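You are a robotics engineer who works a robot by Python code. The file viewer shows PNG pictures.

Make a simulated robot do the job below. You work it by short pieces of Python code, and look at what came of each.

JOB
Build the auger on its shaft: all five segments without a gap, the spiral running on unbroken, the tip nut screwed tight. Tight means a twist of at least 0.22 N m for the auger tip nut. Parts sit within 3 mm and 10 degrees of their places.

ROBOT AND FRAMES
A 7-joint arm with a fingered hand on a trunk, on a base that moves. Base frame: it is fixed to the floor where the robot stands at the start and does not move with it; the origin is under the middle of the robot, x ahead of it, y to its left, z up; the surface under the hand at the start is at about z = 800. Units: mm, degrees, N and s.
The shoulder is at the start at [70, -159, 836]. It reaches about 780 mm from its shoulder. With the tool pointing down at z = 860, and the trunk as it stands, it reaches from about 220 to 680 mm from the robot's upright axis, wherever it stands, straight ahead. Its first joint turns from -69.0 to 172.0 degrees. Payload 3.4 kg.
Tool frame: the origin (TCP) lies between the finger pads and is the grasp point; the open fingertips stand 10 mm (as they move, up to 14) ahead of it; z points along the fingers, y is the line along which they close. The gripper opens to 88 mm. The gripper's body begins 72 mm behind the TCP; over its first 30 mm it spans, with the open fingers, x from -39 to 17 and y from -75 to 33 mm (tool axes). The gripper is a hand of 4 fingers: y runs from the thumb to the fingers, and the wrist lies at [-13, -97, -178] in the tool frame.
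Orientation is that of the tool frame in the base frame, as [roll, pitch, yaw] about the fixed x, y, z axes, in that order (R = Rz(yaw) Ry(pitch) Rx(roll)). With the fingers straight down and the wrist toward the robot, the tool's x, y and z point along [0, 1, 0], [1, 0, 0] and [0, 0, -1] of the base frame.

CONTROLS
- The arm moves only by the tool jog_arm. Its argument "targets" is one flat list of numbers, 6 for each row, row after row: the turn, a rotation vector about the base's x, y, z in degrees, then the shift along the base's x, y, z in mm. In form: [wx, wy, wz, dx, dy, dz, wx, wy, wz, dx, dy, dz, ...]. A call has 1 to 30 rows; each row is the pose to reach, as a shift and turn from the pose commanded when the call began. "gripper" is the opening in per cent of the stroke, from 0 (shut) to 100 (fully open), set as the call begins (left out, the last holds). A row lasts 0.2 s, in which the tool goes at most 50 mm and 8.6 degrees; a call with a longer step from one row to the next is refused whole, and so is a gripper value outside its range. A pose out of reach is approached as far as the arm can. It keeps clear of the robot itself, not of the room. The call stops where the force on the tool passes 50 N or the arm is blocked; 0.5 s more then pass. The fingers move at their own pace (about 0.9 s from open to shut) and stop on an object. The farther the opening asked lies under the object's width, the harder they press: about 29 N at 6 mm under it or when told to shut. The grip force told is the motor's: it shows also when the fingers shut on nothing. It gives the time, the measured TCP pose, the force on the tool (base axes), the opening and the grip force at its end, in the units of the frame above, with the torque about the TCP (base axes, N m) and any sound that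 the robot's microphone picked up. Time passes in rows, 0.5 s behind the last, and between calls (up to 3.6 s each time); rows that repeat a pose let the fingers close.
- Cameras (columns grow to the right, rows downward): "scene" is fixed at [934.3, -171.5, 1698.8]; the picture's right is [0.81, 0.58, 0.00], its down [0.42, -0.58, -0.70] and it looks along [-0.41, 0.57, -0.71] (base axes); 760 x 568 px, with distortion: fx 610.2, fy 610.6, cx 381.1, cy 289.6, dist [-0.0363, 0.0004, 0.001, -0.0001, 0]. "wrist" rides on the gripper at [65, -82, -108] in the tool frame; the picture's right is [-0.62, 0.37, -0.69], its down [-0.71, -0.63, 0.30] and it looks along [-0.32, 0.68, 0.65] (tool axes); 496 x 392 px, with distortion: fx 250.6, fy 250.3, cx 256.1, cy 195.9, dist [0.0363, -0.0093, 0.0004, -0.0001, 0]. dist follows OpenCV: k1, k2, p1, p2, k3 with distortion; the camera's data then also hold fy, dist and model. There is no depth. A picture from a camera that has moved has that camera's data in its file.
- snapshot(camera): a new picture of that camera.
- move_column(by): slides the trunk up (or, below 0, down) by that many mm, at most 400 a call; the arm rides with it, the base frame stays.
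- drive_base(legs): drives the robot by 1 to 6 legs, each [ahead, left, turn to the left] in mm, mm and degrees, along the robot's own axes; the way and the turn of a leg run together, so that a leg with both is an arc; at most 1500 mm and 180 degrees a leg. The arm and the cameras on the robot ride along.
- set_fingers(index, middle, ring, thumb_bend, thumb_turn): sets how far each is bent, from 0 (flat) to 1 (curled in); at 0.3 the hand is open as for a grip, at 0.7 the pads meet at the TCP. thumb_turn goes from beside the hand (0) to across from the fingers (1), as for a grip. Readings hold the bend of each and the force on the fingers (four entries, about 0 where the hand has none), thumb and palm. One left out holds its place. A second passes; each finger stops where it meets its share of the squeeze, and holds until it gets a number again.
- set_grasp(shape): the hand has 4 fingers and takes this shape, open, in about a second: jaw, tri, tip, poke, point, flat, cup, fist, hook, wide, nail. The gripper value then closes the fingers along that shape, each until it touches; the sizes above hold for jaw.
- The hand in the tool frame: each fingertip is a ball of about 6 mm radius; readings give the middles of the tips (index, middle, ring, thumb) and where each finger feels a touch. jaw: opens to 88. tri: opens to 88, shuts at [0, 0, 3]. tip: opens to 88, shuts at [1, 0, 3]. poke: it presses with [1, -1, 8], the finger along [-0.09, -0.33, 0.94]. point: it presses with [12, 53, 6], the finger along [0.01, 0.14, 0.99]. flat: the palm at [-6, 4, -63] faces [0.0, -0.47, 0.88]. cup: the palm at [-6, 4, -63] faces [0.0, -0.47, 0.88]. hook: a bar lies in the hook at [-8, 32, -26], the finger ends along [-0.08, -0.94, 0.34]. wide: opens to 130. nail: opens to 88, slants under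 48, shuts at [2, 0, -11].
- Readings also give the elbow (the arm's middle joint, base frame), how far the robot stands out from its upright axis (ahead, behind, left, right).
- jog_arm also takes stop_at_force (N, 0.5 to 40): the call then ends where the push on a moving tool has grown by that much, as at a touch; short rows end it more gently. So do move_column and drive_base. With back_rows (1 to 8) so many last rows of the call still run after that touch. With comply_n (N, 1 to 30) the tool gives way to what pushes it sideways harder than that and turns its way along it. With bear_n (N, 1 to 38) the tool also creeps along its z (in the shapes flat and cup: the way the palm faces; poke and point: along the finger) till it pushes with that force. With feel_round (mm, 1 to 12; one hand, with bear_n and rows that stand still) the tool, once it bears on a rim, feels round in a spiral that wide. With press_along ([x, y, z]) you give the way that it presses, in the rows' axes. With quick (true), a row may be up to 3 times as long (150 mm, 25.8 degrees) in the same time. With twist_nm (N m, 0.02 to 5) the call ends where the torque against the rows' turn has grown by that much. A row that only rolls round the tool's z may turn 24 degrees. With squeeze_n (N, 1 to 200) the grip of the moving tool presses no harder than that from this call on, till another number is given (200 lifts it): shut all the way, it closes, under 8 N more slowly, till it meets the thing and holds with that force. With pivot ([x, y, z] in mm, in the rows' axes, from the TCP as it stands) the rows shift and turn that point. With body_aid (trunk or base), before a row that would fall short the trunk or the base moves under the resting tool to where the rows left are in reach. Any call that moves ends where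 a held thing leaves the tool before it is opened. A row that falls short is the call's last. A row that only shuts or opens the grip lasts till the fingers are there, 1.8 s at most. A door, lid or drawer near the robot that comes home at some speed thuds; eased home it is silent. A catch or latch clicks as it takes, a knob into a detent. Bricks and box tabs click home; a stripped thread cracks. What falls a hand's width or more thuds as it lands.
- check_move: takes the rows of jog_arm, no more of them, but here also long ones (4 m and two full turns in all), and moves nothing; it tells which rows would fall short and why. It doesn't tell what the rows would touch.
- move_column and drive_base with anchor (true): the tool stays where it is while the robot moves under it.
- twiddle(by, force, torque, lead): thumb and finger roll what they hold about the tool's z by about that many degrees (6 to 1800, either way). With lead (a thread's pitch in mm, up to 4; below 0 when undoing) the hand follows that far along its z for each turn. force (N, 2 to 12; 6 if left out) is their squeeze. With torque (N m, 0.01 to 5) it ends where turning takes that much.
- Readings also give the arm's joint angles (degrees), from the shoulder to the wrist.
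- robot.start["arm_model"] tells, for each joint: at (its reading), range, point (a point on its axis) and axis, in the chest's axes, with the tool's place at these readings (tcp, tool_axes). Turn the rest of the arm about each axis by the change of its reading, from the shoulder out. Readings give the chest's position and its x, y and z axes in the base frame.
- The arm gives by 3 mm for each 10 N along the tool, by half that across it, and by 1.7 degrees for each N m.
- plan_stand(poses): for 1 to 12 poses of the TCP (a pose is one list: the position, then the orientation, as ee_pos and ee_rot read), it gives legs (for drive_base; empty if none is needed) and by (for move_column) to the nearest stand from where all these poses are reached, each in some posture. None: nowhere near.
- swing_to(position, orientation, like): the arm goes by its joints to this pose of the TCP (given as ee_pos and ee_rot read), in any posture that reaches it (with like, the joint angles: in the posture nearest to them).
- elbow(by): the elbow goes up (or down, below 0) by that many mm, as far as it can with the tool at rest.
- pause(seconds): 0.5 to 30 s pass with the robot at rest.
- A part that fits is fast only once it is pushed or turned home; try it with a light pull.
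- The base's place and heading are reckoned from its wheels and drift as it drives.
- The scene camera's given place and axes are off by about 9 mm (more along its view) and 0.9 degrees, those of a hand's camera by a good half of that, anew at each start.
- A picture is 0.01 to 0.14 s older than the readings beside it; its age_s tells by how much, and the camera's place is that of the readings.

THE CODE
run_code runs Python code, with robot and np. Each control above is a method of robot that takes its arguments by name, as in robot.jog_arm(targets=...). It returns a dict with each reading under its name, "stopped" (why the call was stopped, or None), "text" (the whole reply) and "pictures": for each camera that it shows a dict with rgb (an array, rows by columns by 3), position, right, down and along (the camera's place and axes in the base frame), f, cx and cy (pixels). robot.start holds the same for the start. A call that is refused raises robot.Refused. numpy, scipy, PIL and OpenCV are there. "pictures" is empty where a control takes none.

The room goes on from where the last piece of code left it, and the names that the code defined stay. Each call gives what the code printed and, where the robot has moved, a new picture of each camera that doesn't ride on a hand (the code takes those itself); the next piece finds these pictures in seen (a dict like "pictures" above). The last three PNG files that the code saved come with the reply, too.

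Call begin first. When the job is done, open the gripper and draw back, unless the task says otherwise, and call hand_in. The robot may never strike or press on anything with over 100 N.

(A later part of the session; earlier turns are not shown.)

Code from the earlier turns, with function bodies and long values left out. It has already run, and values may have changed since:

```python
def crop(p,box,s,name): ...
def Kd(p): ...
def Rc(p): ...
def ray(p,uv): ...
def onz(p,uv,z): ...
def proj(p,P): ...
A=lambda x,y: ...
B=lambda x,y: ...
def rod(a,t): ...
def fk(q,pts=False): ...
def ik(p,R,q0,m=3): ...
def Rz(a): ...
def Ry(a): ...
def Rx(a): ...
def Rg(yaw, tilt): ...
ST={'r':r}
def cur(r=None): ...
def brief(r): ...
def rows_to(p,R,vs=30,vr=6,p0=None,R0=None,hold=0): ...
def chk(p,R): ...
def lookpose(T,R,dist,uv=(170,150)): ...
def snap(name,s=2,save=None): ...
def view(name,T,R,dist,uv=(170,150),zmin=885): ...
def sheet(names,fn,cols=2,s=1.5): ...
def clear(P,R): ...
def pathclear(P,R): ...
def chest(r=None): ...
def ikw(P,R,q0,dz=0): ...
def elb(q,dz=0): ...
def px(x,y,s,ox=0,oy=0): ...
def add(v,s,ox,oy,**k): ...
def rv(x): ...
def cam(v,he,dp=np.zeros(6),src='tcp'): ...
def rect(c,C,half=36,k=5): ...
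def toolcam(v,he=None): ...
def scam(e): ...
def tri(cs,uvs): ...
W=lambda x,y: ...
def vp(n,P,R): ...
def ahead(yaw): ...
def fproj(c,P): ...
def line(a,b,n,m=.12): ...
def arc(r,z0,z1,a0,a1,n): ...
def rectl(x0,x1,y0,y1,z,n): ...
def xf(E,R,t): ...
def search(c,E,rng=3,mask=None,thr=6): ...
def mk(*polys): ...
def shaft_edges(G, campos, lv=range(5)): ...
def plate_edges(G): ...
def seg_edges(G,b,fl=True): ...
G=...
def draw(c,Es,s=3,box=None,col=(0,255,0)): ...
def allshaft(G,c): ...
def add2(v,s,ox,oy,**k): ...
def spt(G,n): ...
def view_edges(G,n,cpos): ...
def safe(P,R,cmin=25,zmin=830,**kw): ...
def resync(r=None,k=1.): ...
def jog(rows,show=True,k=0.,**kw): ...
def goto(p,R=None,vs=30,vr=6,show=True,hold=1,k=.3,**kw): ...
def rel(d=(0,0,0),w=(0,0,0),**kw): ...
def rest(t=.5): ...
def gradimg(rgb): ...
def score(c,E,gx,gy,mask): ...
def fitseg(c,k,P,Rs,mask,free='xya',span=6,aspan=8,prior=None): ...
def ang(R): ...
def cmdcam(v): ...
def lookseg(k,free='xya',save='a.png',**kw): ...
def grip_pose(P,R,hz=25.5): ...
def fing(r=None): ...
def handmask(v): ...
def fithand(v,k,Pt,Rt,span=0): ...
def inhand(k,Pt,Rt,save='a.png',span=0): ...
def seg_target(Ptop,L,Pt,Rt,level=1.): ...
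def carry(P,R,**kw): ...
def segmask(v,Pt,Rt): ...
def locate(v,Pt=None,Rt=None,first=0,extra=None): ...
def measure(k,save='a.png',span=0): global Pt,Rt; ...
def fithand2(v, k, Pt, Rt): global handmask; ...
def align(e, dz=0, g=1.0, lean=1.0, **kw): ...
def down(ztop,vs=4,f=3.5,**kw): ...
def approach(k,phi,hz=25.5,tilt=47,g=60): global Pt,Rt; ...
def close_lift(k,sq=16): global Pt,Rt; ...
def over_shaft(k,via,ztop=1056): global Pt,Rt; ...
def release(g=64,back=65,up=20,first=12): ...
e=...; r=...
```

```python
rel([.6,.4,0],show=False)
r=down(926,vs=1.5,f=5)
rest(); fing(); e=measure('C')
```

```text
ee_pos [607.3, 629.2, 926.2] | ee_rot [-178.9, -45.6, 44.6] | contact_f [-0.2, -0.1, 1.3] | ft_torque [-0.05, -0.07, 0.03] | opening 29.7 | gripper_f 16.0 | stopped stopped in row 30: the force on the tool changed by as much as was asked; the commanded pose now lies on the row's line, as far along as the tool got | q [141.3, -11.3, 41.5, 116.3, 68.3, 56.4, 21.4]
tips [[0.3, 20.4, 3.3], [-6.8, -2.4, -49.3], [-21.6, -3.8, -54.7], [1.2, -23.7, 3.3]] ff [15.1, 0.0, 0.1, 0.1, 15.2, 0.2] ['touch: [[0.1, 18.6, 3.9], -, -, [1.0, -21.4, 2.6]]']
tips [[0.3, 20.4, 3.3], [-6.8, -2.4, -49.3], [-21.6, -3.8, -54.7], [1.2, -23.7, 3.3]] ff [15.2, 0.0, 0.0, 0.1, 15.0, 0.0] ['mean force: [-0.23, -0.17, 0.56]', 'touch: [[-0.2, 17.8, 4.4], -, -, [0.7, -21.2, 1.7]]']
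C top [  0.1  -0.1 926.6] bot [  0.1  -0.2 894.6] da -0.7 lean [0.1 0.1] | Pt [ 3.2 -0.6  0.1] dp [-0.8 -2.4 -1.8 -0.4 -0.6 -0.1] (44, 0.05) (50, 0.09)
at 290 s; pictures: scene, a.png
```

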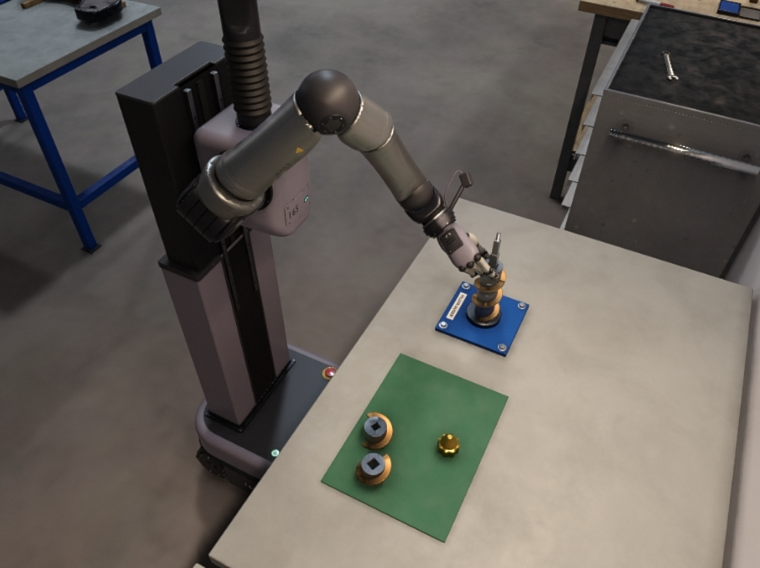

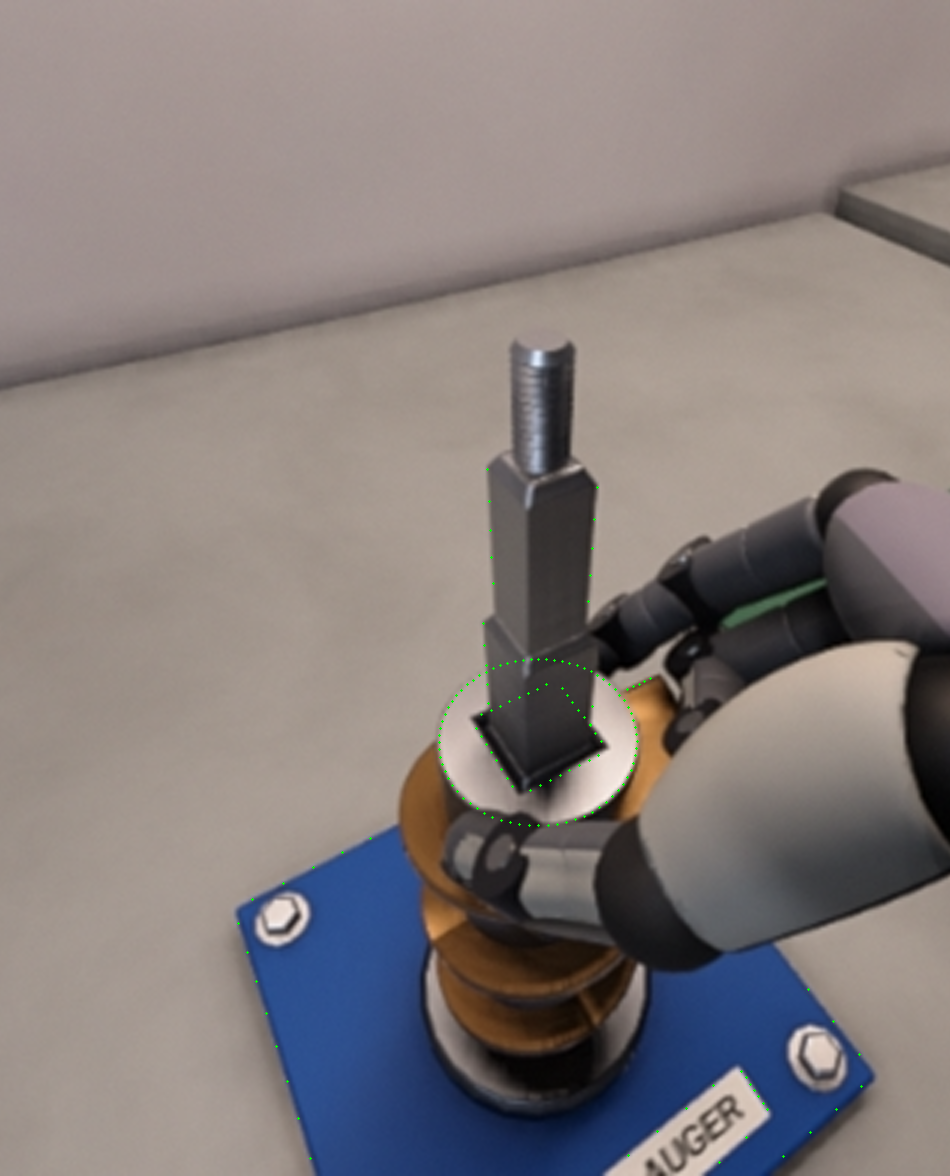

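```python
release(back=50)
v=snap('chkC'); crop(v,(60,100,280,392),4,'b.png')
safe([620,500,960],Rg(-10,30))
safe([625,330,890],Rg(6,0))
P,R=lookseg('E',save='c.png',span=8,aspan=16); G['Ex'],G['Ey'],G['Ea']=P[0],P[1],ang(R)
```

```text
ee_pos [606.8, 630.4, 925.1] | ee_rot [-178.8, -45.6, 44.5] | contact_f [1.1, -0.1, 0.2] | ft_torque [0.01, -0.01, 0.0] | opening 58.3 | gripper_f 0.0 | stopped None | q [141.2, -11.4, 41.5, 116.2, 68.4, 56.4, 21.4]
tips [[-0.4, 33.8, 4.0], [-6.8, -2.3, -39.7], [-20.7, -7.1, -47.0], [-0.3, -35.7, 2.8]] ff [0.0, 0.0, 0.0, 0.0, 0.0, 0.0] ['mean force: [-0.01, -0.16, 0.13]']
ee_pos [568.9, 589.3, 959.9] | ee_rot [-178.7, -45.5, 44.3] | contact_f [0.1, 0.5, 0.4] | ft_torque [0.0, -0.01, -0.02] | opening 58.6 | gripper_f 0.2 | stopped None | q [150.9, -4.1, 45.0, 129.7, 69.9, 58.0, 22.7]
ee_pos [620.3, 495.9, 958.5] | ee_rot [-179.9, -30.1, 80.0] | contact_f [-0.2, 0.5, 0.4] | ft_torque [0.03, 0.0, 0.01] | opening 58.6 | gripper_f 0.0 | stopped None | q [157.8, 16.7, 16.1, 129.5, 38.2, 18.5, -11.3]
ee_pos [623.1, 327.3, 890.7] | ee_rot [179.9, -0.2, 96.0] | contact_f [0.2, 0.0, 0.5] | ft_torque [-0.02, -0.02, -0.01] | opening 58.6 | gripper_f 0.0 | stopped None | q [156.1, 17.0, -7.9, 127.7, 16.6, 11.2, -31.9]
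E seen at [596.7 280.9 816. ] 249.1 tilt [0. 0.] (57, 0.16)
at 301 s; pictures: scene, b.png, c.png
```

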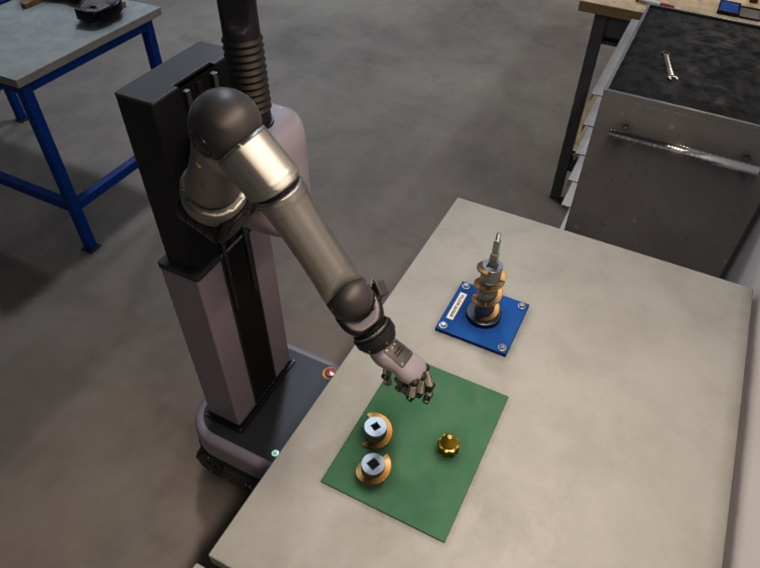

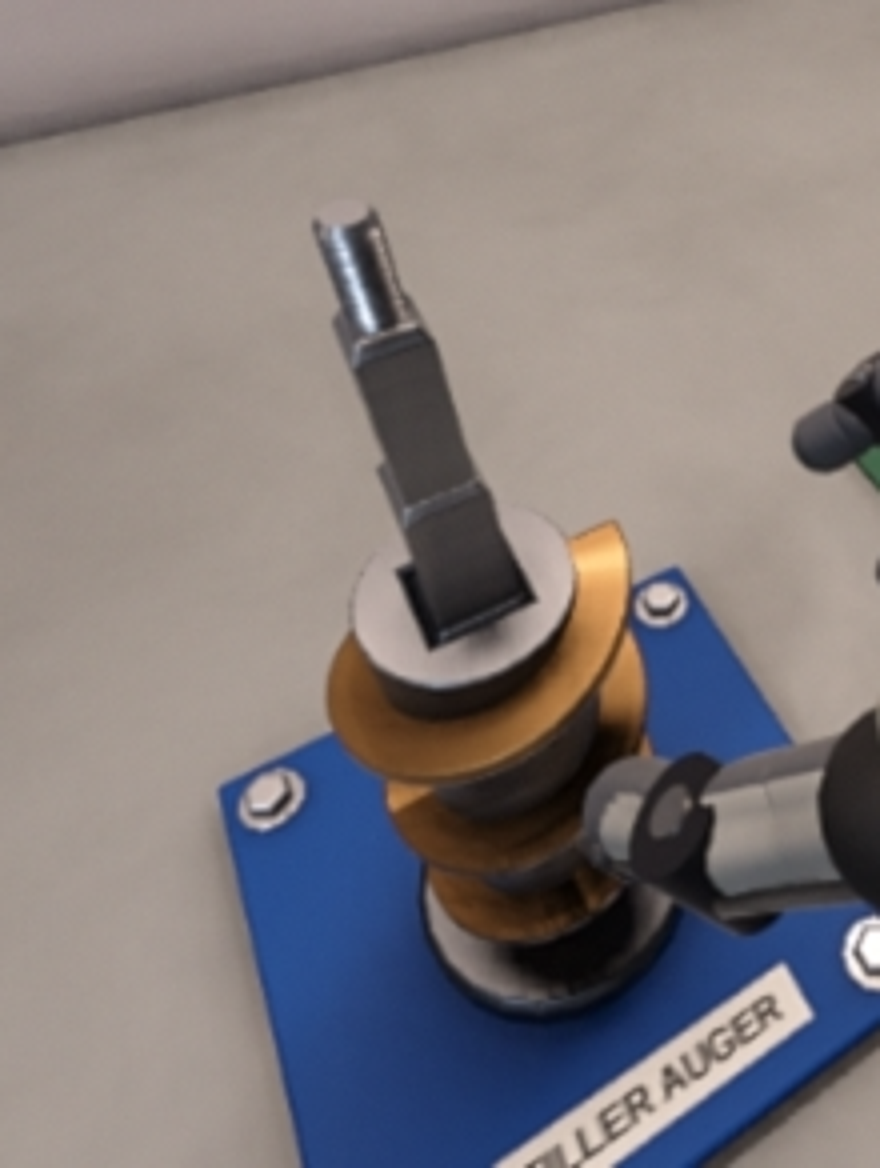

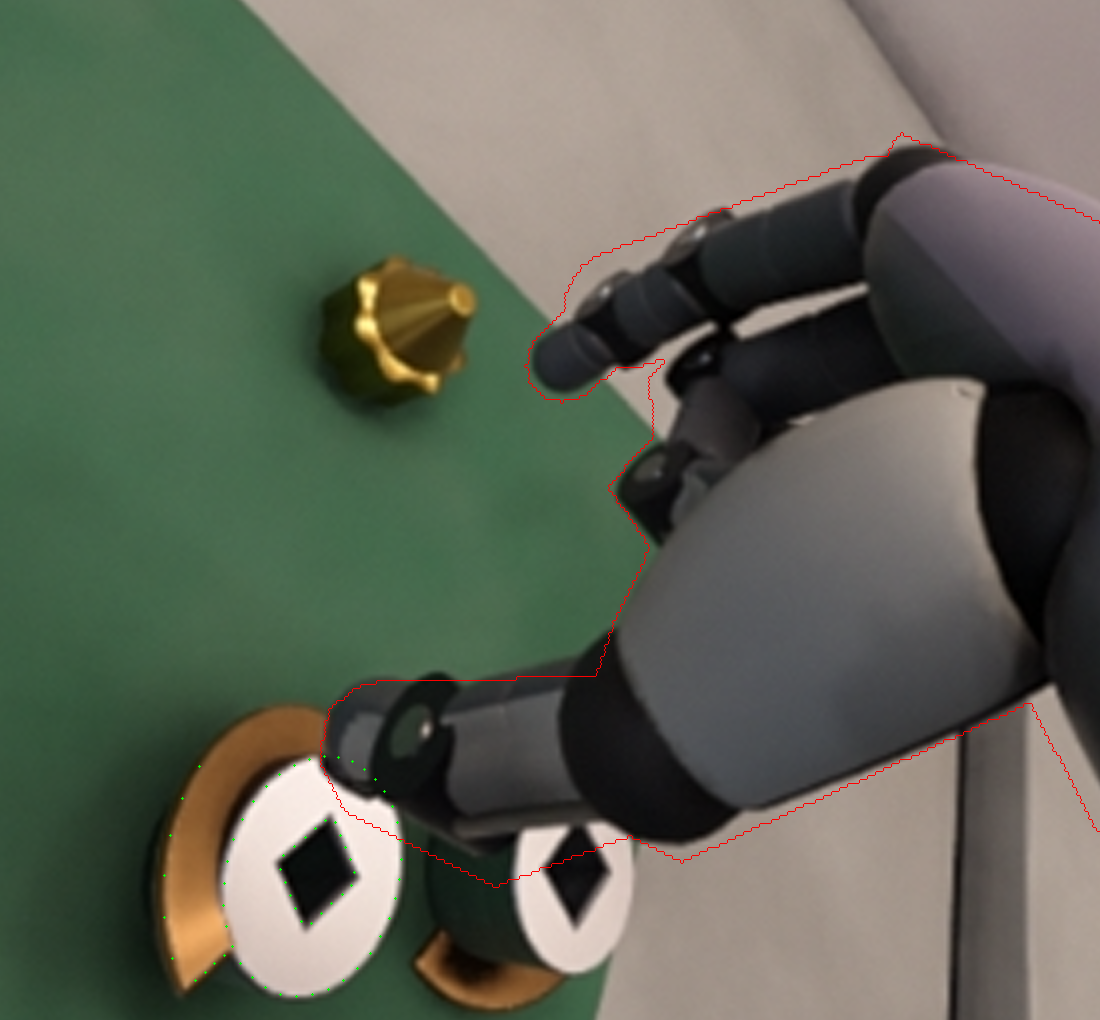

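```python
approach('E',120,25.5,0)
assert not ST['r']['stopped']
close_lift('E',14)
```

```text
E seen at [595.7 281.1 816. ] 249.4 tilt [0. 0.] (58, 0.13)
ee_pos [597.2, 279.5, 812.9] | ee_rot [179.9, -0.2, 99.1] | contact_f [-0.1, -0.8, -0.7] | ft_torque [0.0, 0.02, 0.0] | opening 54.5 | gripper_f 0.0 | stopped None | q [148.2, 36.7, -12.7, 128.3, 1.3, 21.8, -39.2]
tips [[1.3, 33.0, 1.9], [-7.7, -3.4, -38.9], [-21.3, -6.2, -46.7], [0.6, -32.9, 2.8]] ff [0.0, 0.0, 0.0, 0.0, 0.1, 0.1] ['mean force: [-0.15, -0.41, -0.31]']
E seen at [595.3 281.6 816. ] 249.6 tilt [0. 0.] (63, 0.31)
E in hand [ 1.1 -0.9 -3.2] world top [595.2 281.9 815.7] ang 250.5 lean [0.4 1.9] (98, 0.1)
grip centre [595.7 281.1 809.5]
ee_pos [596.1, 280.2, 813.1] | ee_rot [179.9, -0.2, 99.1] | contact_f [1.1, 0.1, 0.2] | ft_torque [-0.02, -0.01, -0.01] | opening 31.4 | gripper_f 14.2 | stopped None | q [148.2, 36.6, -12.6, 128.5, 1.4, 21.8, -39.2]
tips [[-0.1, 20.6, 2.5], [-8.2, -2.7, -49.2], [-21.1, -5.0, -54.6], [0.2, -24.3, 2.5]] ff [14.0, 0.1, 0.0, 0.0, 13.1, 0.1] ['mean force: [0.59, 0.0, 0.03]', 'touch: [[-1.2, 19.1, 2.5], -, -, [1.7, -20.3, 3.2]]']
tips [[-0.1, 20.6, 2.5], [-8.2, -2.7, -49.2], [-22.0, -4.7, -54.5], [0.2, -24.3, 2.5]] ff [14.1, 0.0, 0.1, 0.0, 13.2, 0.0] ['mean force: [0.92, 0.17, 0.06]', 'touch: [[-1.2, 18.7, 2.5], -, -, [0.6, -20.3, 2.6]]']
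E in hand [ 0.2 -1.1 -3.5] world top [594.7 281.7 816. ] ang 248.9 lean [-0.3  1.2] (73, 0.08)
ee_pos [595.8, 281.4, 824.4] | ee_rot [179.9, -0.2, 99.1] | contact_f [0.2, 0.1, -3.2] | ft_torque [0.0, 0.01, 0.02] | opening 31.2 | gripper_f 13.9 | stopped None | q [150.7, 35.0, -13.4, 129.3, 2.3, 20.4, -38.8]
tips [[-1.0, 21.1, 2.7], [-8.2, -2.7, -49.2], [-22.0, -4.7, -54.5], [0.2, -24.3, 2.5]] ff [13.4, 0.0, 0.1, 0.0, 13.3, 0.0] ['mean force: [-0.06, 0.13, -2.83]', 'touch: [[-1.0, 17.8, 3.0], -, -, [0.3, -20.3, 2.9]]']
E in hand [ 0.2 -1.7 -3.8] world top [594.2 281.6 828.3] ang 249.4 lean [-0.   1.4] (72, 0.07)
at 315 s; pictures: scene, a.png
```

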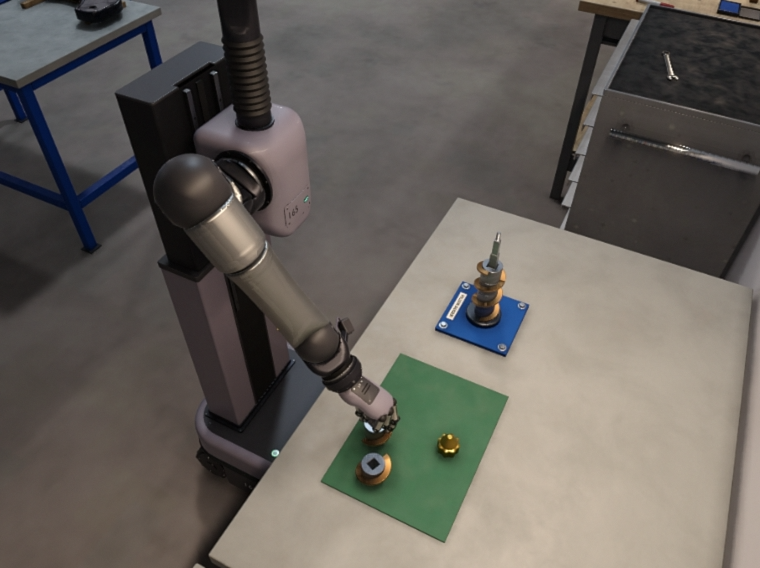

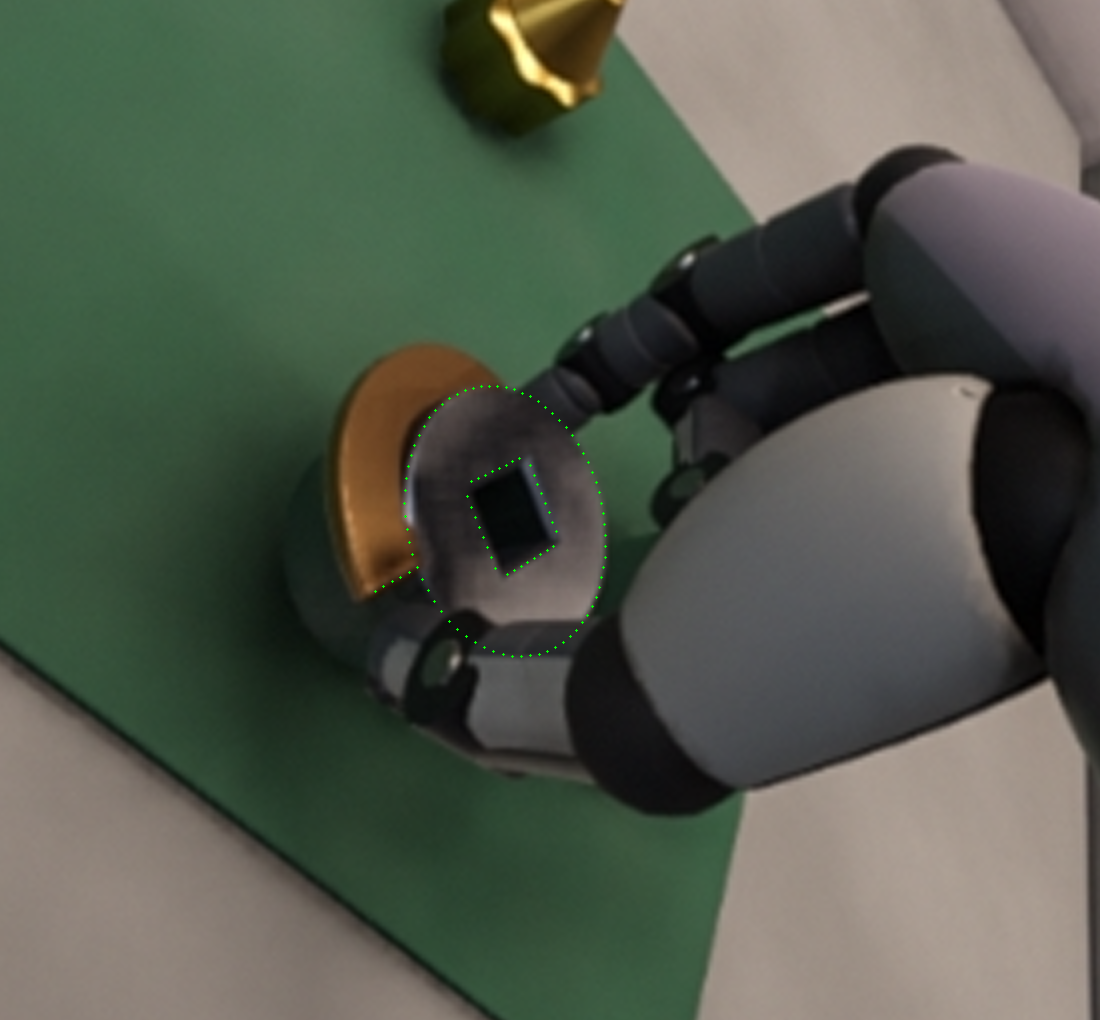

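```python
z=ST['cp'][2]
carry([625,405,z],Rz(-25)@ST['cR'],show=False)
carry([680,425,z],Rz(-20)@ST['cR'])
r=jog([[0,0,0,0,0,-i*.8] for i in range(1,20)],stop_at_force=3); rest(); fing(); print(ST['cp'])
rel([0,0,-1.2],hold=3); fing()
r=jog([[0]*6]*3,gripper=60)
rel([0,0,45],vs=8,hold=2)
G['Ex'],G['Ey'],G['Ea']=680,425,204.5
P,R=lookseg('E',save=None); G['Ex'],G['Ey'],G['Ea']=P[0],P[1],ang(R)
safe([660,280,890],Rg(-45,25))
Rq=Rg(G['Da']+120,45); print(chk(grip_pose([G['Dx'],G['Dy']],Rq)+[0,0,50],Rq))
```

```text
tips [[-1.0, 21.1, 2.7], [-8.2, -2.7, -49.2], [-22.0, -4.7, -54.5], [0.2, -24.3, 2.5]] ff [13.1, 0.0, 0.0, 0.0, 13.1, 0.0] ['mean force: [0.09, 0.47, -2.76]', 'touch: [[-0.5, 17.3, 2.8], -, -, [0.9, -21.1, 3.4]]']
ee_pos [681.9, 424.2, 824.0] | ee_rot [-179.9, 0.3, 54.4] | contact_f [0.5, 0.1, -2.3] | ft_torque [-0.02, -0.01, 0.01] | opening 31.2 | gripper_f 14.2 | stopped None | q [131.7, -6.9, 8.9, 102.3, 99.6, 32.7, -52.2]
tips [[-1.0, 21.1, 2.7], [-8.2, -2.7, -49.2], [-22.0, -4.7, -54.5], [0.2, -24.3, 2.5]] ff [13.0, 0.1, 0.0, 0.1, 13.0, 0.1] ['mean force: [-0.02, -0.17, -3.13]', 'touch: [[-1.2, 17.6, 2.5], -, -, [-0.1, -19.8, 3.6]]']
ee_pos [682.0, 423.4, 813.6] | ee_rot [-179.9, 0.3, 54.4] | contact_f [0.1, -0.9, -1.6] | ft_torque [0.0, -0.01, 0.01] | opening 30.3 | gripper_f 13.9 | stopped stopped in row 17: the force on the tool changed by as much as was asked; the commanded pose now lies on the row's line, as far along as the tool got | q [130.0, -7.8, 8.4, 101.8, 98.1, 32.1, -49.8]
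tips [[0.2, 21.1, 3.0], [-8.2, -2.7, -49.2], [-22.0, -4.7, -54.5], [1.1, -23.9, 3.1]] ff [12.7, 0.0, 0.0, 0.1, 12.9, 0.0] ['mean force: [-0.39, -0.58, -1.59]', 'touch: [[-0.5, 18.2, 2.7], -, -, [0.8, -19.7, 3.4]]']
[680.6 424.8 813.6]
ee_pos [682.3, 423.9, 813.5] | ee_rot [180.0, 0.3, 54.4] | contact_f [-0.9, -0.1, -1.4] | ft_torque [-0.01, 0.02, 0.01] | opening 30.3 | gripper_f 13.6 | stopped None | q [129.9, -7.9, 8.5, 101.7, 98.1, 32.1, -49.8]
tips [[-0.3, 21.9, 3.2], [-8.2, -2.7, -49.2], [-22.0, -4.7, -54.5], [1.0, -22.8, 1.8]] ff [13.5, 0.0, 0.0, 0.1, 13.9, 0.0] ['mean force: [-0.74, -0.5, -1.31]', 'touch: [[-0.7, 18.9, 2.6], -, -, [1.0, -19.5, 1.6]]']
ee_pos [679.8, 425.0, 812.7] | ee_rot [-179.9, 0.3, 54.4] | contact_f [-0.2, 0.1, 0.1] | ft_torque [0.0, -0.02, 0.05] | opening 56.1 | gripper_f 0.0 | stopped None | q [129.9, -7.9, 8.4, 101.8, 97.9, 32.0, -49.4]
ee_pos [680.6, 424.1, 857.9] | ee_rot [180.0, 0.2, 54.6] | contact_f [0.9, 0.4, -0.6] | ft_torque [-0.01, -0.01, 0.02] | opening 56.1 | gripper_f 0.1 | stopped None | q [136.7, -3.8, 11.7, 103.8, 102.7, 36.2, -58.0]
E seen at [679.8 425.3 816. ] 201.8 tilt [0. 0.] (65, 0.19)
ee_pos [658.1, 279.4, 890.0] | ee_rot [-179.9, -25.1, 44.9] | contact_f [0.0, 0.3, 0.4] | ft_torque [-0.01, -0.03, 0.03] | opening 56.1 | gripper_f 0.0 | stopped None | q [154.0, 26.5, -7.9, 126.9, 38.0, 30.1, -6.3]
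every row is in reach
fingertips at the last pose, as now bent (base frame): [[645.0, 190.0, 859.0], [600.0, 215.0, 884.0], [585.0, 214.0, 880.0], [627.0, 254.0, 859.0]]
at 330 s; pictures: scene
```

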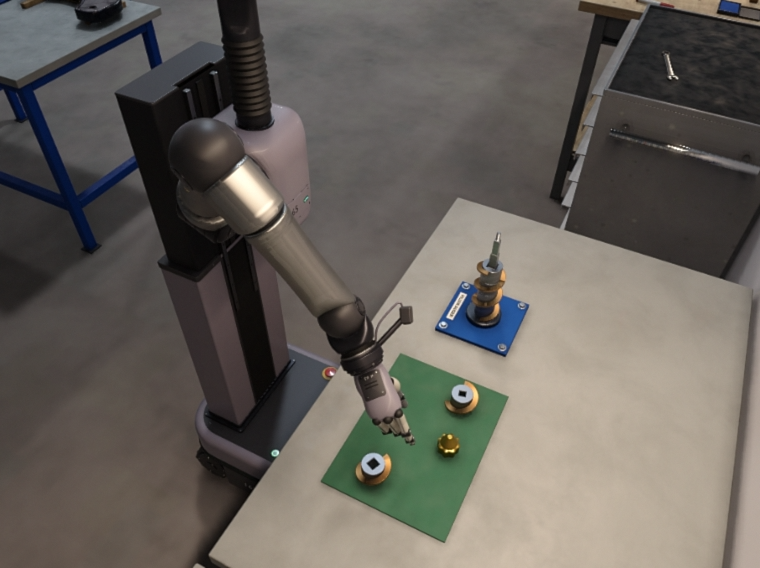

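```python
approach('D',120,25.5,45)
assert not ST['r']['stopped']
close_lift('D',17)
```

```text
D seen at [634.9 222.5 816. ] 166.6 tilt [0. 0.] (58, 0.11)
ee_pos [632.7, 220.1, 810.7] | ee_rot [179.8, -44.9, 16.6] | contact_f [0.2, 0.7, 0.7] | ft_torque [-0.02, 0.01, 0.0] | opening 56.1 | gripper_f 0.0 | stopped None | q [132.8, 49.8, -1.0, 129.2, 16.7, 68.4, 26.0]
tips [[-0.5, 33.4, 4.1], [-7.7, -3.7, -39.7], [-21.1, -6.2, -46.5], [0.2, -32.5, 3.2]] ff [0.0, 0.0, 0.1, 0.0, 0.0, 0.0] ['mean force: [-0.51, 0.03, -0.41]']
D seen at [634.7 222.5 816. ] 166.7 tilt [0. 0.] (65, 0.19)
D in hand [ 4.6 -0.6 -1.5] world top [634.8 222.4 815.8] ang 166.5 lean [-0.3  0.6] (106, 0.06)
grip centre [634.9 222.5 809.5]
ee_pos [633.4, 221.4, 811.3] | ee_rot [180.0, -44.9, 16.5] | contact_f [0.7, 0.2, -0.5] | ft_torque [0.0, 0.02, 0.06] | opening 30.5 | gripper_f 16.8 | stopped None | q [132.7, 49.7, -0.8, 129.1, 16.9, 68.3, 25.9]
tips [[-0.2, 20.8, 3.3], [-7.6, -1.8, -49.1], [-21.1, -5.1, -54.2], [0.3, -23.1, 2.5]] ff [16.5, 0.0, 0.0, 0.0, 16.2, 0.1] ['mean force: [0.2, -0.22, 0.03]', 'touch: [[0.1, 18.7, 4.0], -, -, [0.4, -19.9, 2.7]]']
tips [[-0.2, 20.8, 3.3], [-7.6, -1.8, -49.1], [-21.0, -3.6, -55.1], [0.3, -23.1, 2.5]] ff [16.8, 0.1, 0.0, 0.0, 16.2, 0.1] ['mean force: [0.73, -0.3, 0.15]', 'touch: [[-0.2, 18.9, 2.7], -, -, [0.1, -20.0, 2.1]]']
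D in hand [ 3.8 -0.2 -2.1] world top [633.8 221.7 815.6] ang 166.2 lean [-0.5  0.5] (84, 0.05)
ee_pos [634.8, 221.1, 823.6] | ee_rot [179.9, -44.8, 16.6] | contact_f [0.0, 0.2, -2.2] | ft_torque [0.02, 0.01, 0.04] | opening 30.3 | gripper_f 17.4 | stopped None | q [136.4, 49.4, -2.4, 130.4, 18.4, 67.5, 24.7]
tips [[-0.2, 20.8, 3.3], [-7.6, -1.8, -49.1], [-21.0, -3.6, -55.1], [-0.6, -24.3, 2.4]] ff [15.8, 0.0, 0.1, 0.0, 15.9, 0.1] ['mean force: [-0.35, 0.18, -2.92]', 'touch: [[-0.2, 18.1, 3.6], -, -, [1.1, -20.3, 2.8]]']
D in hand [ 3.6 -0.2 -1.9] world top [633.8 221.8 827.2] ang 165.4 lean [-0.9 -0.4] (87, 0.05)
at 344 s; pictures: scene, a.png
```

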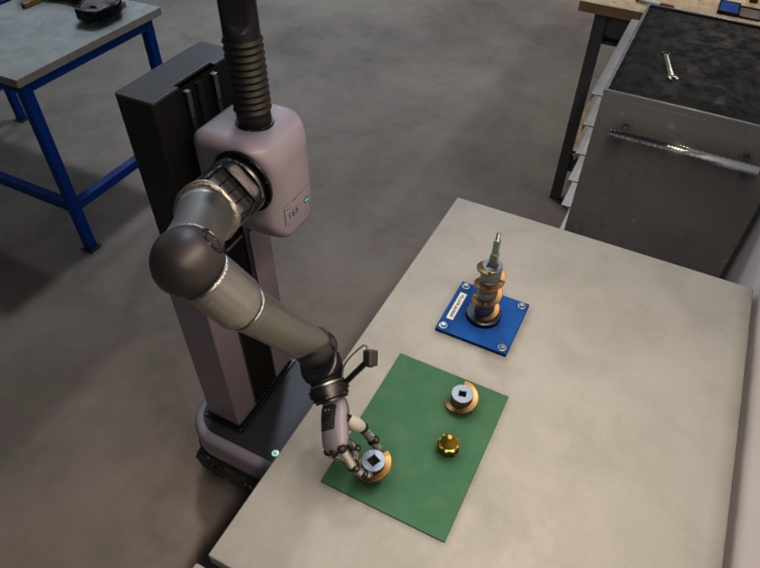

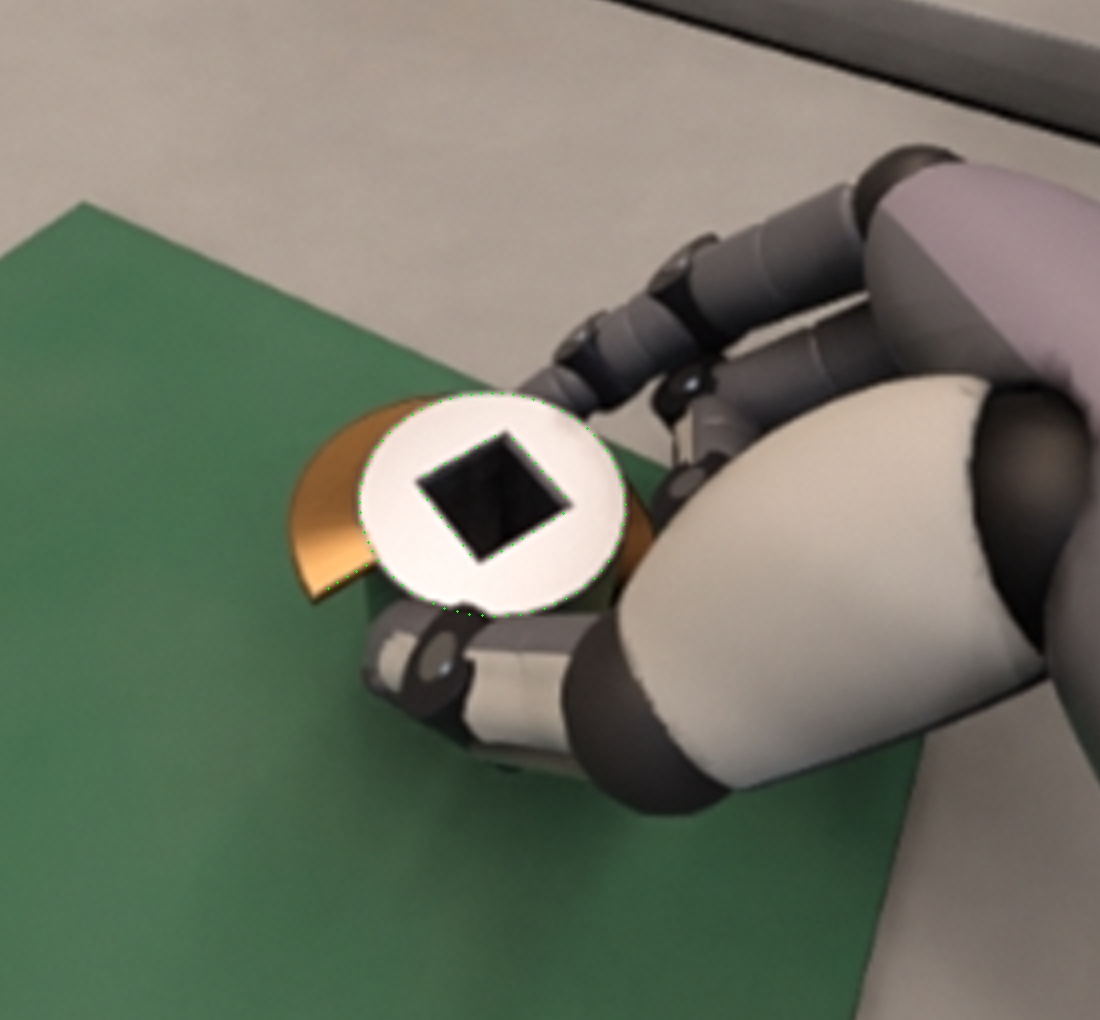

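```python
R0_=ST['cR'].copy()
e=over_shaft('D',[((690,270,915),Rz(25)@R0_),((680,400,1000),Rz(75)@R0_),((645,500),None)],1054)
print(chk(ST['cp']+[0,0,-100],ST['cR']))
```

```text
tips [[-0.2, 20.8, 3.3], [-7.6, -1.8, -49.1], [-21.0, -3.6, -55.1], [1.1, -24.0, 2.7]] ff [15.8, 0.0, 0.0, 0.0, 15.9, 0.1] ['mean force: [-0.23, 0.39, -2.4]', 'touch: [[-0.2, 18.2, 2.9], -, -, [0.6, -19.9, 3.1]]']
tips [[-0.2, 20.8, 3.3], [-7.6, -1.8, -49.1], [-21.0, -3.6, -55.1], [-0.1, -23.4, 3.2]] ff [16.1, 0.0, 0.1, 0.0, 16.1, 0.1] ['mean force: [0.19, 0.2, -2.82]', 'touch: [[-0.4, 18.2, 3.5], -, -, [0.3, -20.6, 2.7]]']
tips [[-0.2, 20.8, 3.3], [-7.6, -1.8, -49.1], [-21.0, -3.6, -55.1], [-0.1, -23.4, 3.2]] ff [16.0, 0.1, 0.0, 0.1, 16.1, 0.0] ['mean force: [-0.14, 0.37, -2.46]', 'touch: [[-0.1, 18.2, 2.6], -, -, [0.0, -20.1, 2.8]]']
tips [[-0.2, 20.8, 3.3], [-7.6, -1.8, -49.1], [-21.0, -3.6, -55.1], [-0.1, -23.4, 3.2]] ff [16.0, 0.0, 0.1, 0.0, 15.9, 0.0] ['mean force: [0.05, 0.44, -2.33]', 'touch: [[-0.3, 17.9, 3.5], -, -, [-0.1, -20.2, 3.6]]']
D in hand [ 2.9 -0.2 -1.5] world top [ 644.9  500.7 1052.9] ang 279.7 lean [ 0.8 -0.7] (86, 0.06)
ee_pos [611.2, 631.7, 1051.1] | ee_rot [179.6, -43.0, 130.3] | contact_f [-0.1, -0.7, -3.1] | ft_torque [0.03, 0.01, 0.03] | opening 30.2 | gripper_f 16.9 | stopped None | q [137.3, 25.7, 42.0, 95.5, 5.8, -29.3, -10.5]
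tips [[-0.2, 20.8, 3.3], [-7.6, -1.8, -49.1], [-21.0, -3.6, -55.1], [-0.1, -23.4, 3.2]] ff [15.9, 0.1, 0.1, 0.0, 16.0, 0.0] ['mean force: [-0.08, 0.33, -3.07]', 'touch: [[-0.2, 18.6, 2.7], -, -, [-0.1, -20.2, 3.4]]']
ee_pos [608.8, 630.2, 1050.3] | ee_rot [179.6, -43.0, 130.3] | contact_f [0.6, 0.6, -2.0] | ft_torque [-0.01, 0.01, -0.02] | opening 30.2 | gripper_f 16.9 | stopped None | q [137.4, 25.9, 41.9, 96.0, 5.8, -29.1, -10.6]
D top [   0.7   -0.2 1049.4] bot [   0.7    0.1 1017.4] da -0.3 lean [-0.  -0.6] | Pt [ 2.7 -0.1 -1.4] dp [ 0.6 -0.2 -4.3  0.  -0.2 -0.1] (84, 0.06) (39, 0.07)
every row is in reach
fingertips at the last pose, as now bent (base frame): [[620.0, 647.0, 949.0], [629.0, 601.0, 982.0], [637.0, 589.0, 977.0], [586.0, 617.0, 949.0]]
at 359 s; pictures: scene, a.png
```

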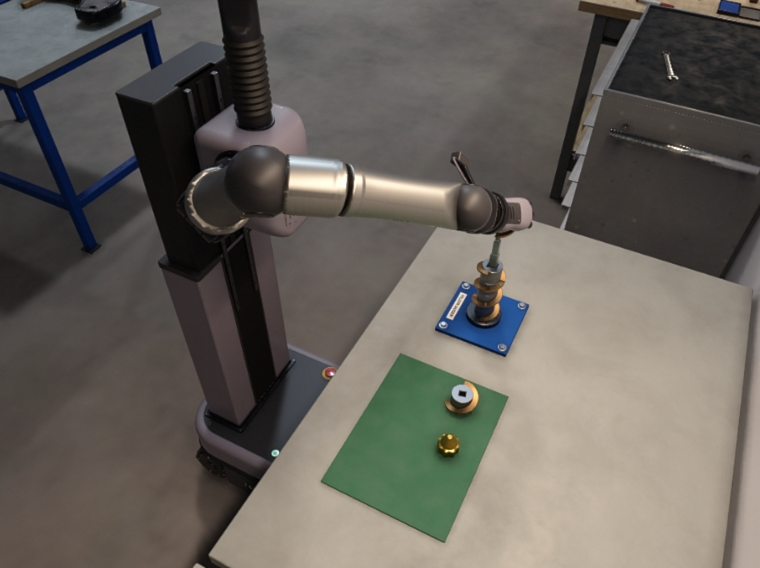

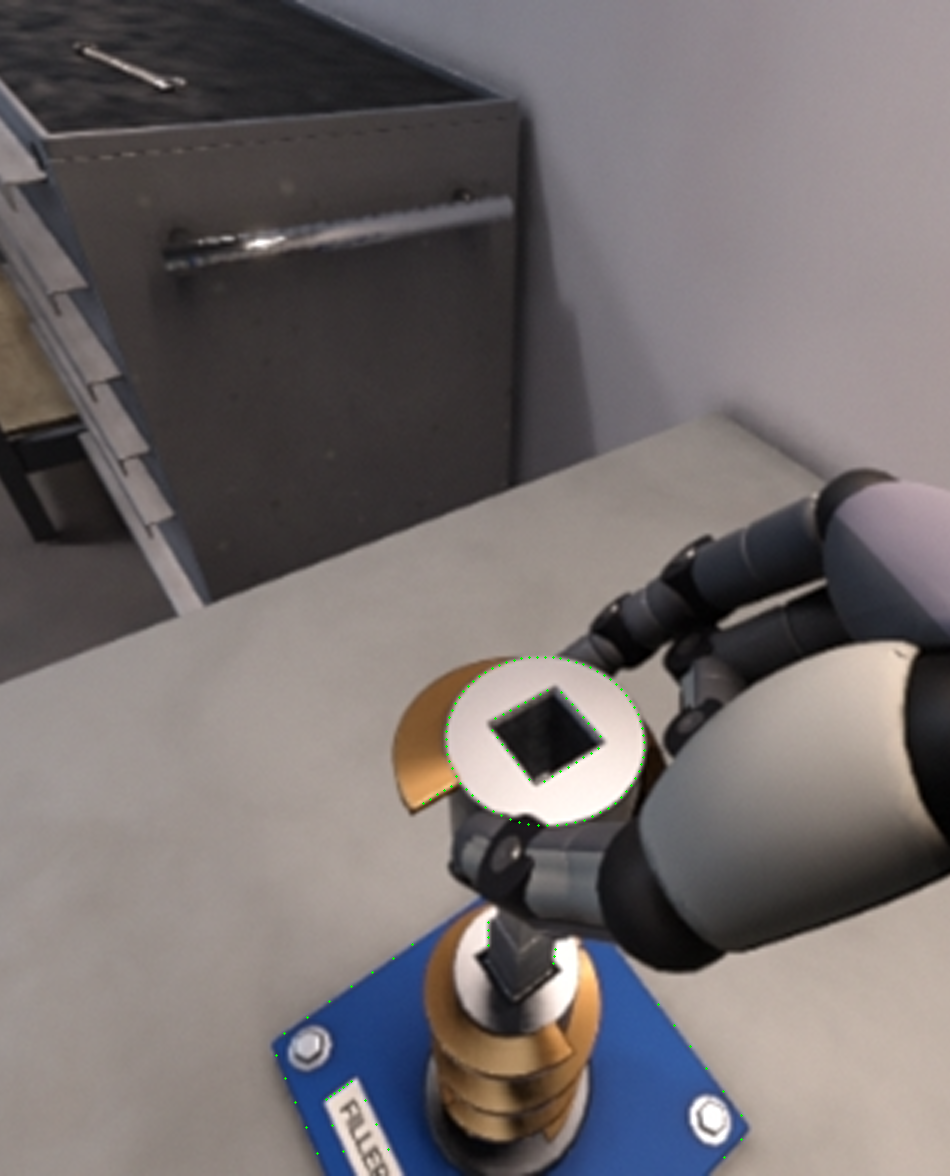

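```python
rel([-.4,0,0],show=False)
r=down(1030,vs=2); e=measure('D',None)
if not r['stopped']:
    align(e,g=.5,lean=.5); r=down(1000,vs=1.5); e=measure('D')
```

```text
ee_pos [607.1, 631.3, 1027.3] | ee_rot [179.5, -43.1, 130.7] | contact_f [1.0, 0.2, -2.8] | ft_torque [-0.03, 0.0, 0.0] | opening 30.2 | gripper_f 16.9 | stopped None | q [134.5, 26.6, 42.5, 97.5, 5.4, -26.5, -12.9]
tips [[-0.2, 20.8, 3.3], [-7.6, -1.8, -49.1], [-21.0, -3.6, -55.1], [-0.1, -23.4, 3.2]] ff [16.0, 0.0, 0.0, 0.0, 15.8, 0.0] ['mean force: [0.07, -0.11, -2.88]', 'touch: [[-0.8, 18.4, 3.0], -, -, [0.0, -19.4, 2.6]]']
D top [   1.2    0.3 1026.7] bot [  0.8   0.7 994.7] da 0.1 lean [ 0.8 -0.7] | Pt [ 2.7 -0.1 -1.3] dp [ 1.5  0.3 -3.2  0.2  0.5  0.4] (84, 0.05) (32, 0.09)
ee_pos [606.7, 631.0, 1027.0] | ee_rot [179.5, -43.1, 130.7] | contact_f [0.0, 0.0, -3.0] | ft_torque [-0.04, 0.01, -0.02] | opening 29.1 | gripper_f 17.1 | stopped None | q [134.5, 26.6, 42.5, 97.6, 5.3, -26.5, -12.9]
ee_pos [605.6, 630.2, 996.5] | ee_rot [179.5, -43.1, 130.7] | contact_f [0.3, -0.5, -2.3] | ft_torque [0.0, -0.02, -0.03] | opening 29.2 | gripper_f 16.7 | stopped None | q [130.4, 27.5, 42.9, 98.9, 4.7, -23.2, -15.8]
tips [[-0.9, 21.9, 3.2], [-7.6, -1.8, -49.1], [-21.0, -3.6, -55.1], [-1.0, -23.2, 2.6]] ff [17.1, 0.1, 0.0, 0.0, 16.8, 0.0] ['mean force: [0.82, 0.38, -2.46]', 'touch: [[-1.4, 18.1, 2.9], -, -, [-1.5, -18.7, 1.1]]']
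D top [ -2.    1.  995.8] bot [ -1.9   0.5 963.8] da 0.5 lean [-0.1  0.8] | Pt [ 1.8  0.6 -1.2] dp [-2.1  1.2 -3.5  0.  -0.1  0.3] (76, 0.07) (33, 0.14)
at 369 s; pictures: scene, a.png
```

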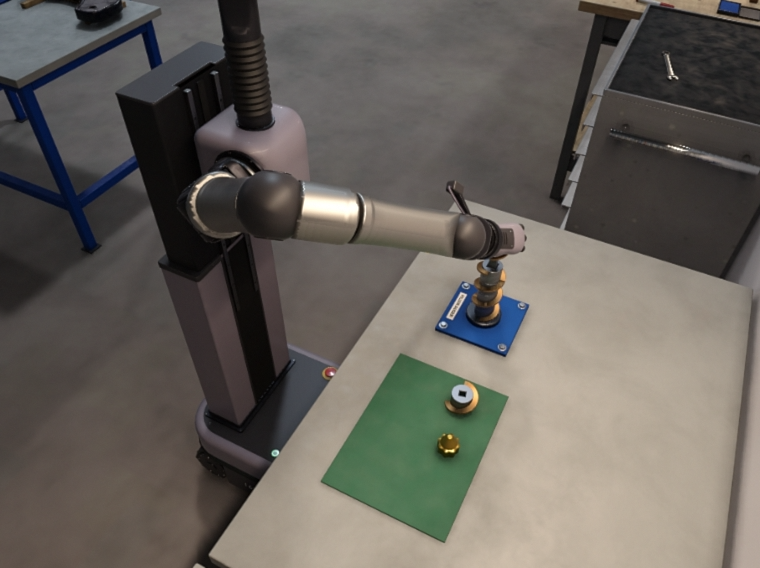

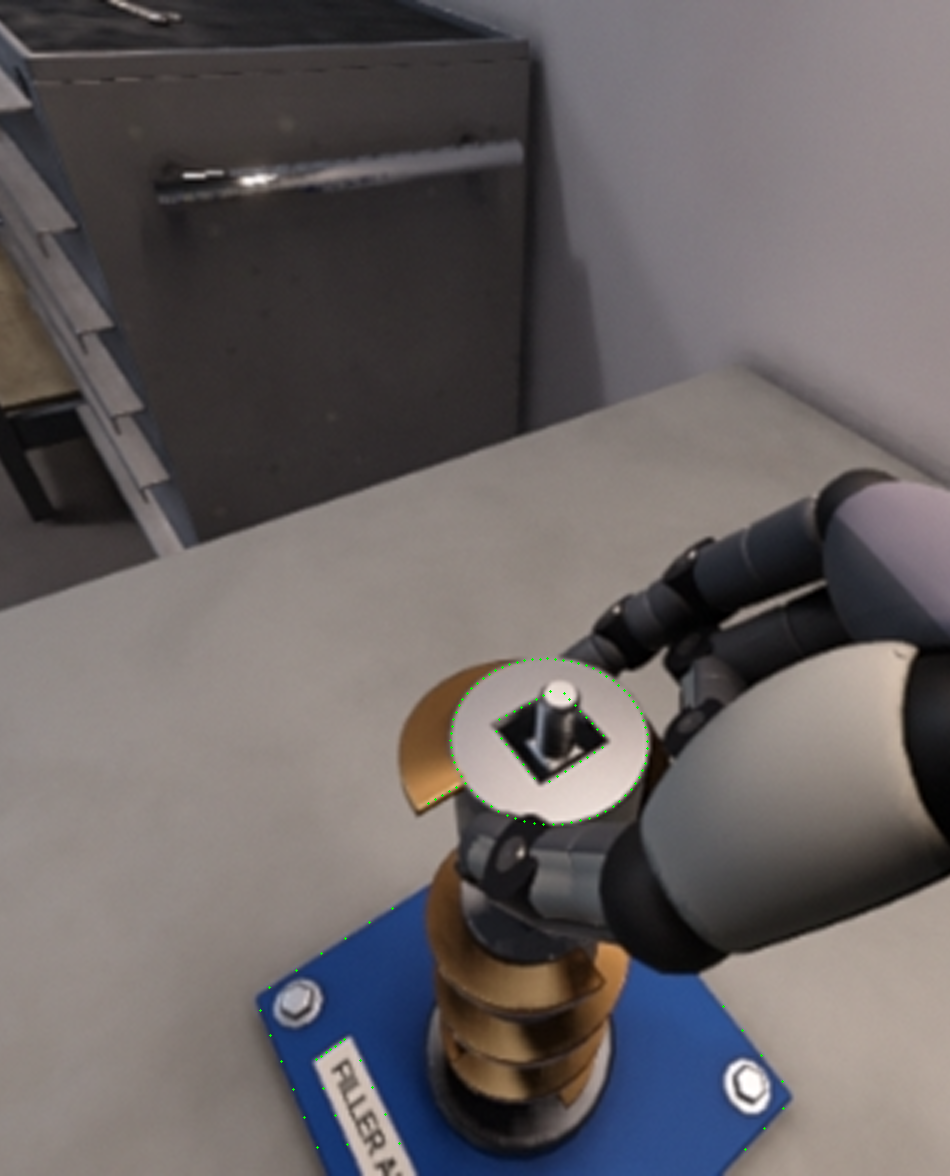

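```python
rel([2.4,-.6,0],hold=3); fing(); e=measure('D')
```

```text
ee_pos [607.2, 630.5, 996.4] | ee_rot [179.5, -43.1, 130.8] | contact_f [-0.4, 0.8, -2.5] | ft_torque [-0.02, -0.01, -0.01] | opening 29.2 | gripper_f 16.7 | stopped None | q [130.2, 27.5, 43.0, 98.5, 4.6, -23.5, -15.9]
tips [[-0.9, 21.9, 3.2], [-7.6, -1.8, -49.1], [-21.0, -3.6, -55.1], [-1.0, -23.2, 2.6]] ff [17.0, 0.0, 0.0, 0.1, 16.9, 0.1] ['mean force: [-0.23, 0.01, -2.73]', 'touch: [[-1.2, 19.1, 3.2], -, -, [-1.1, -19.6, 1.9]]']
D top [ -0.7   0.3 995.5] bot [ -1.   -0.1 963.5] da 0.6 lean [0.5 0.7] | Pt [ 1.8  0.5 -1.3] dp [-3.2  1.1 -3.9  0.1 -0.1  0.4] (76, 0.06) (33, 0.13)
at 370 s; pictures: scene, a.png
```

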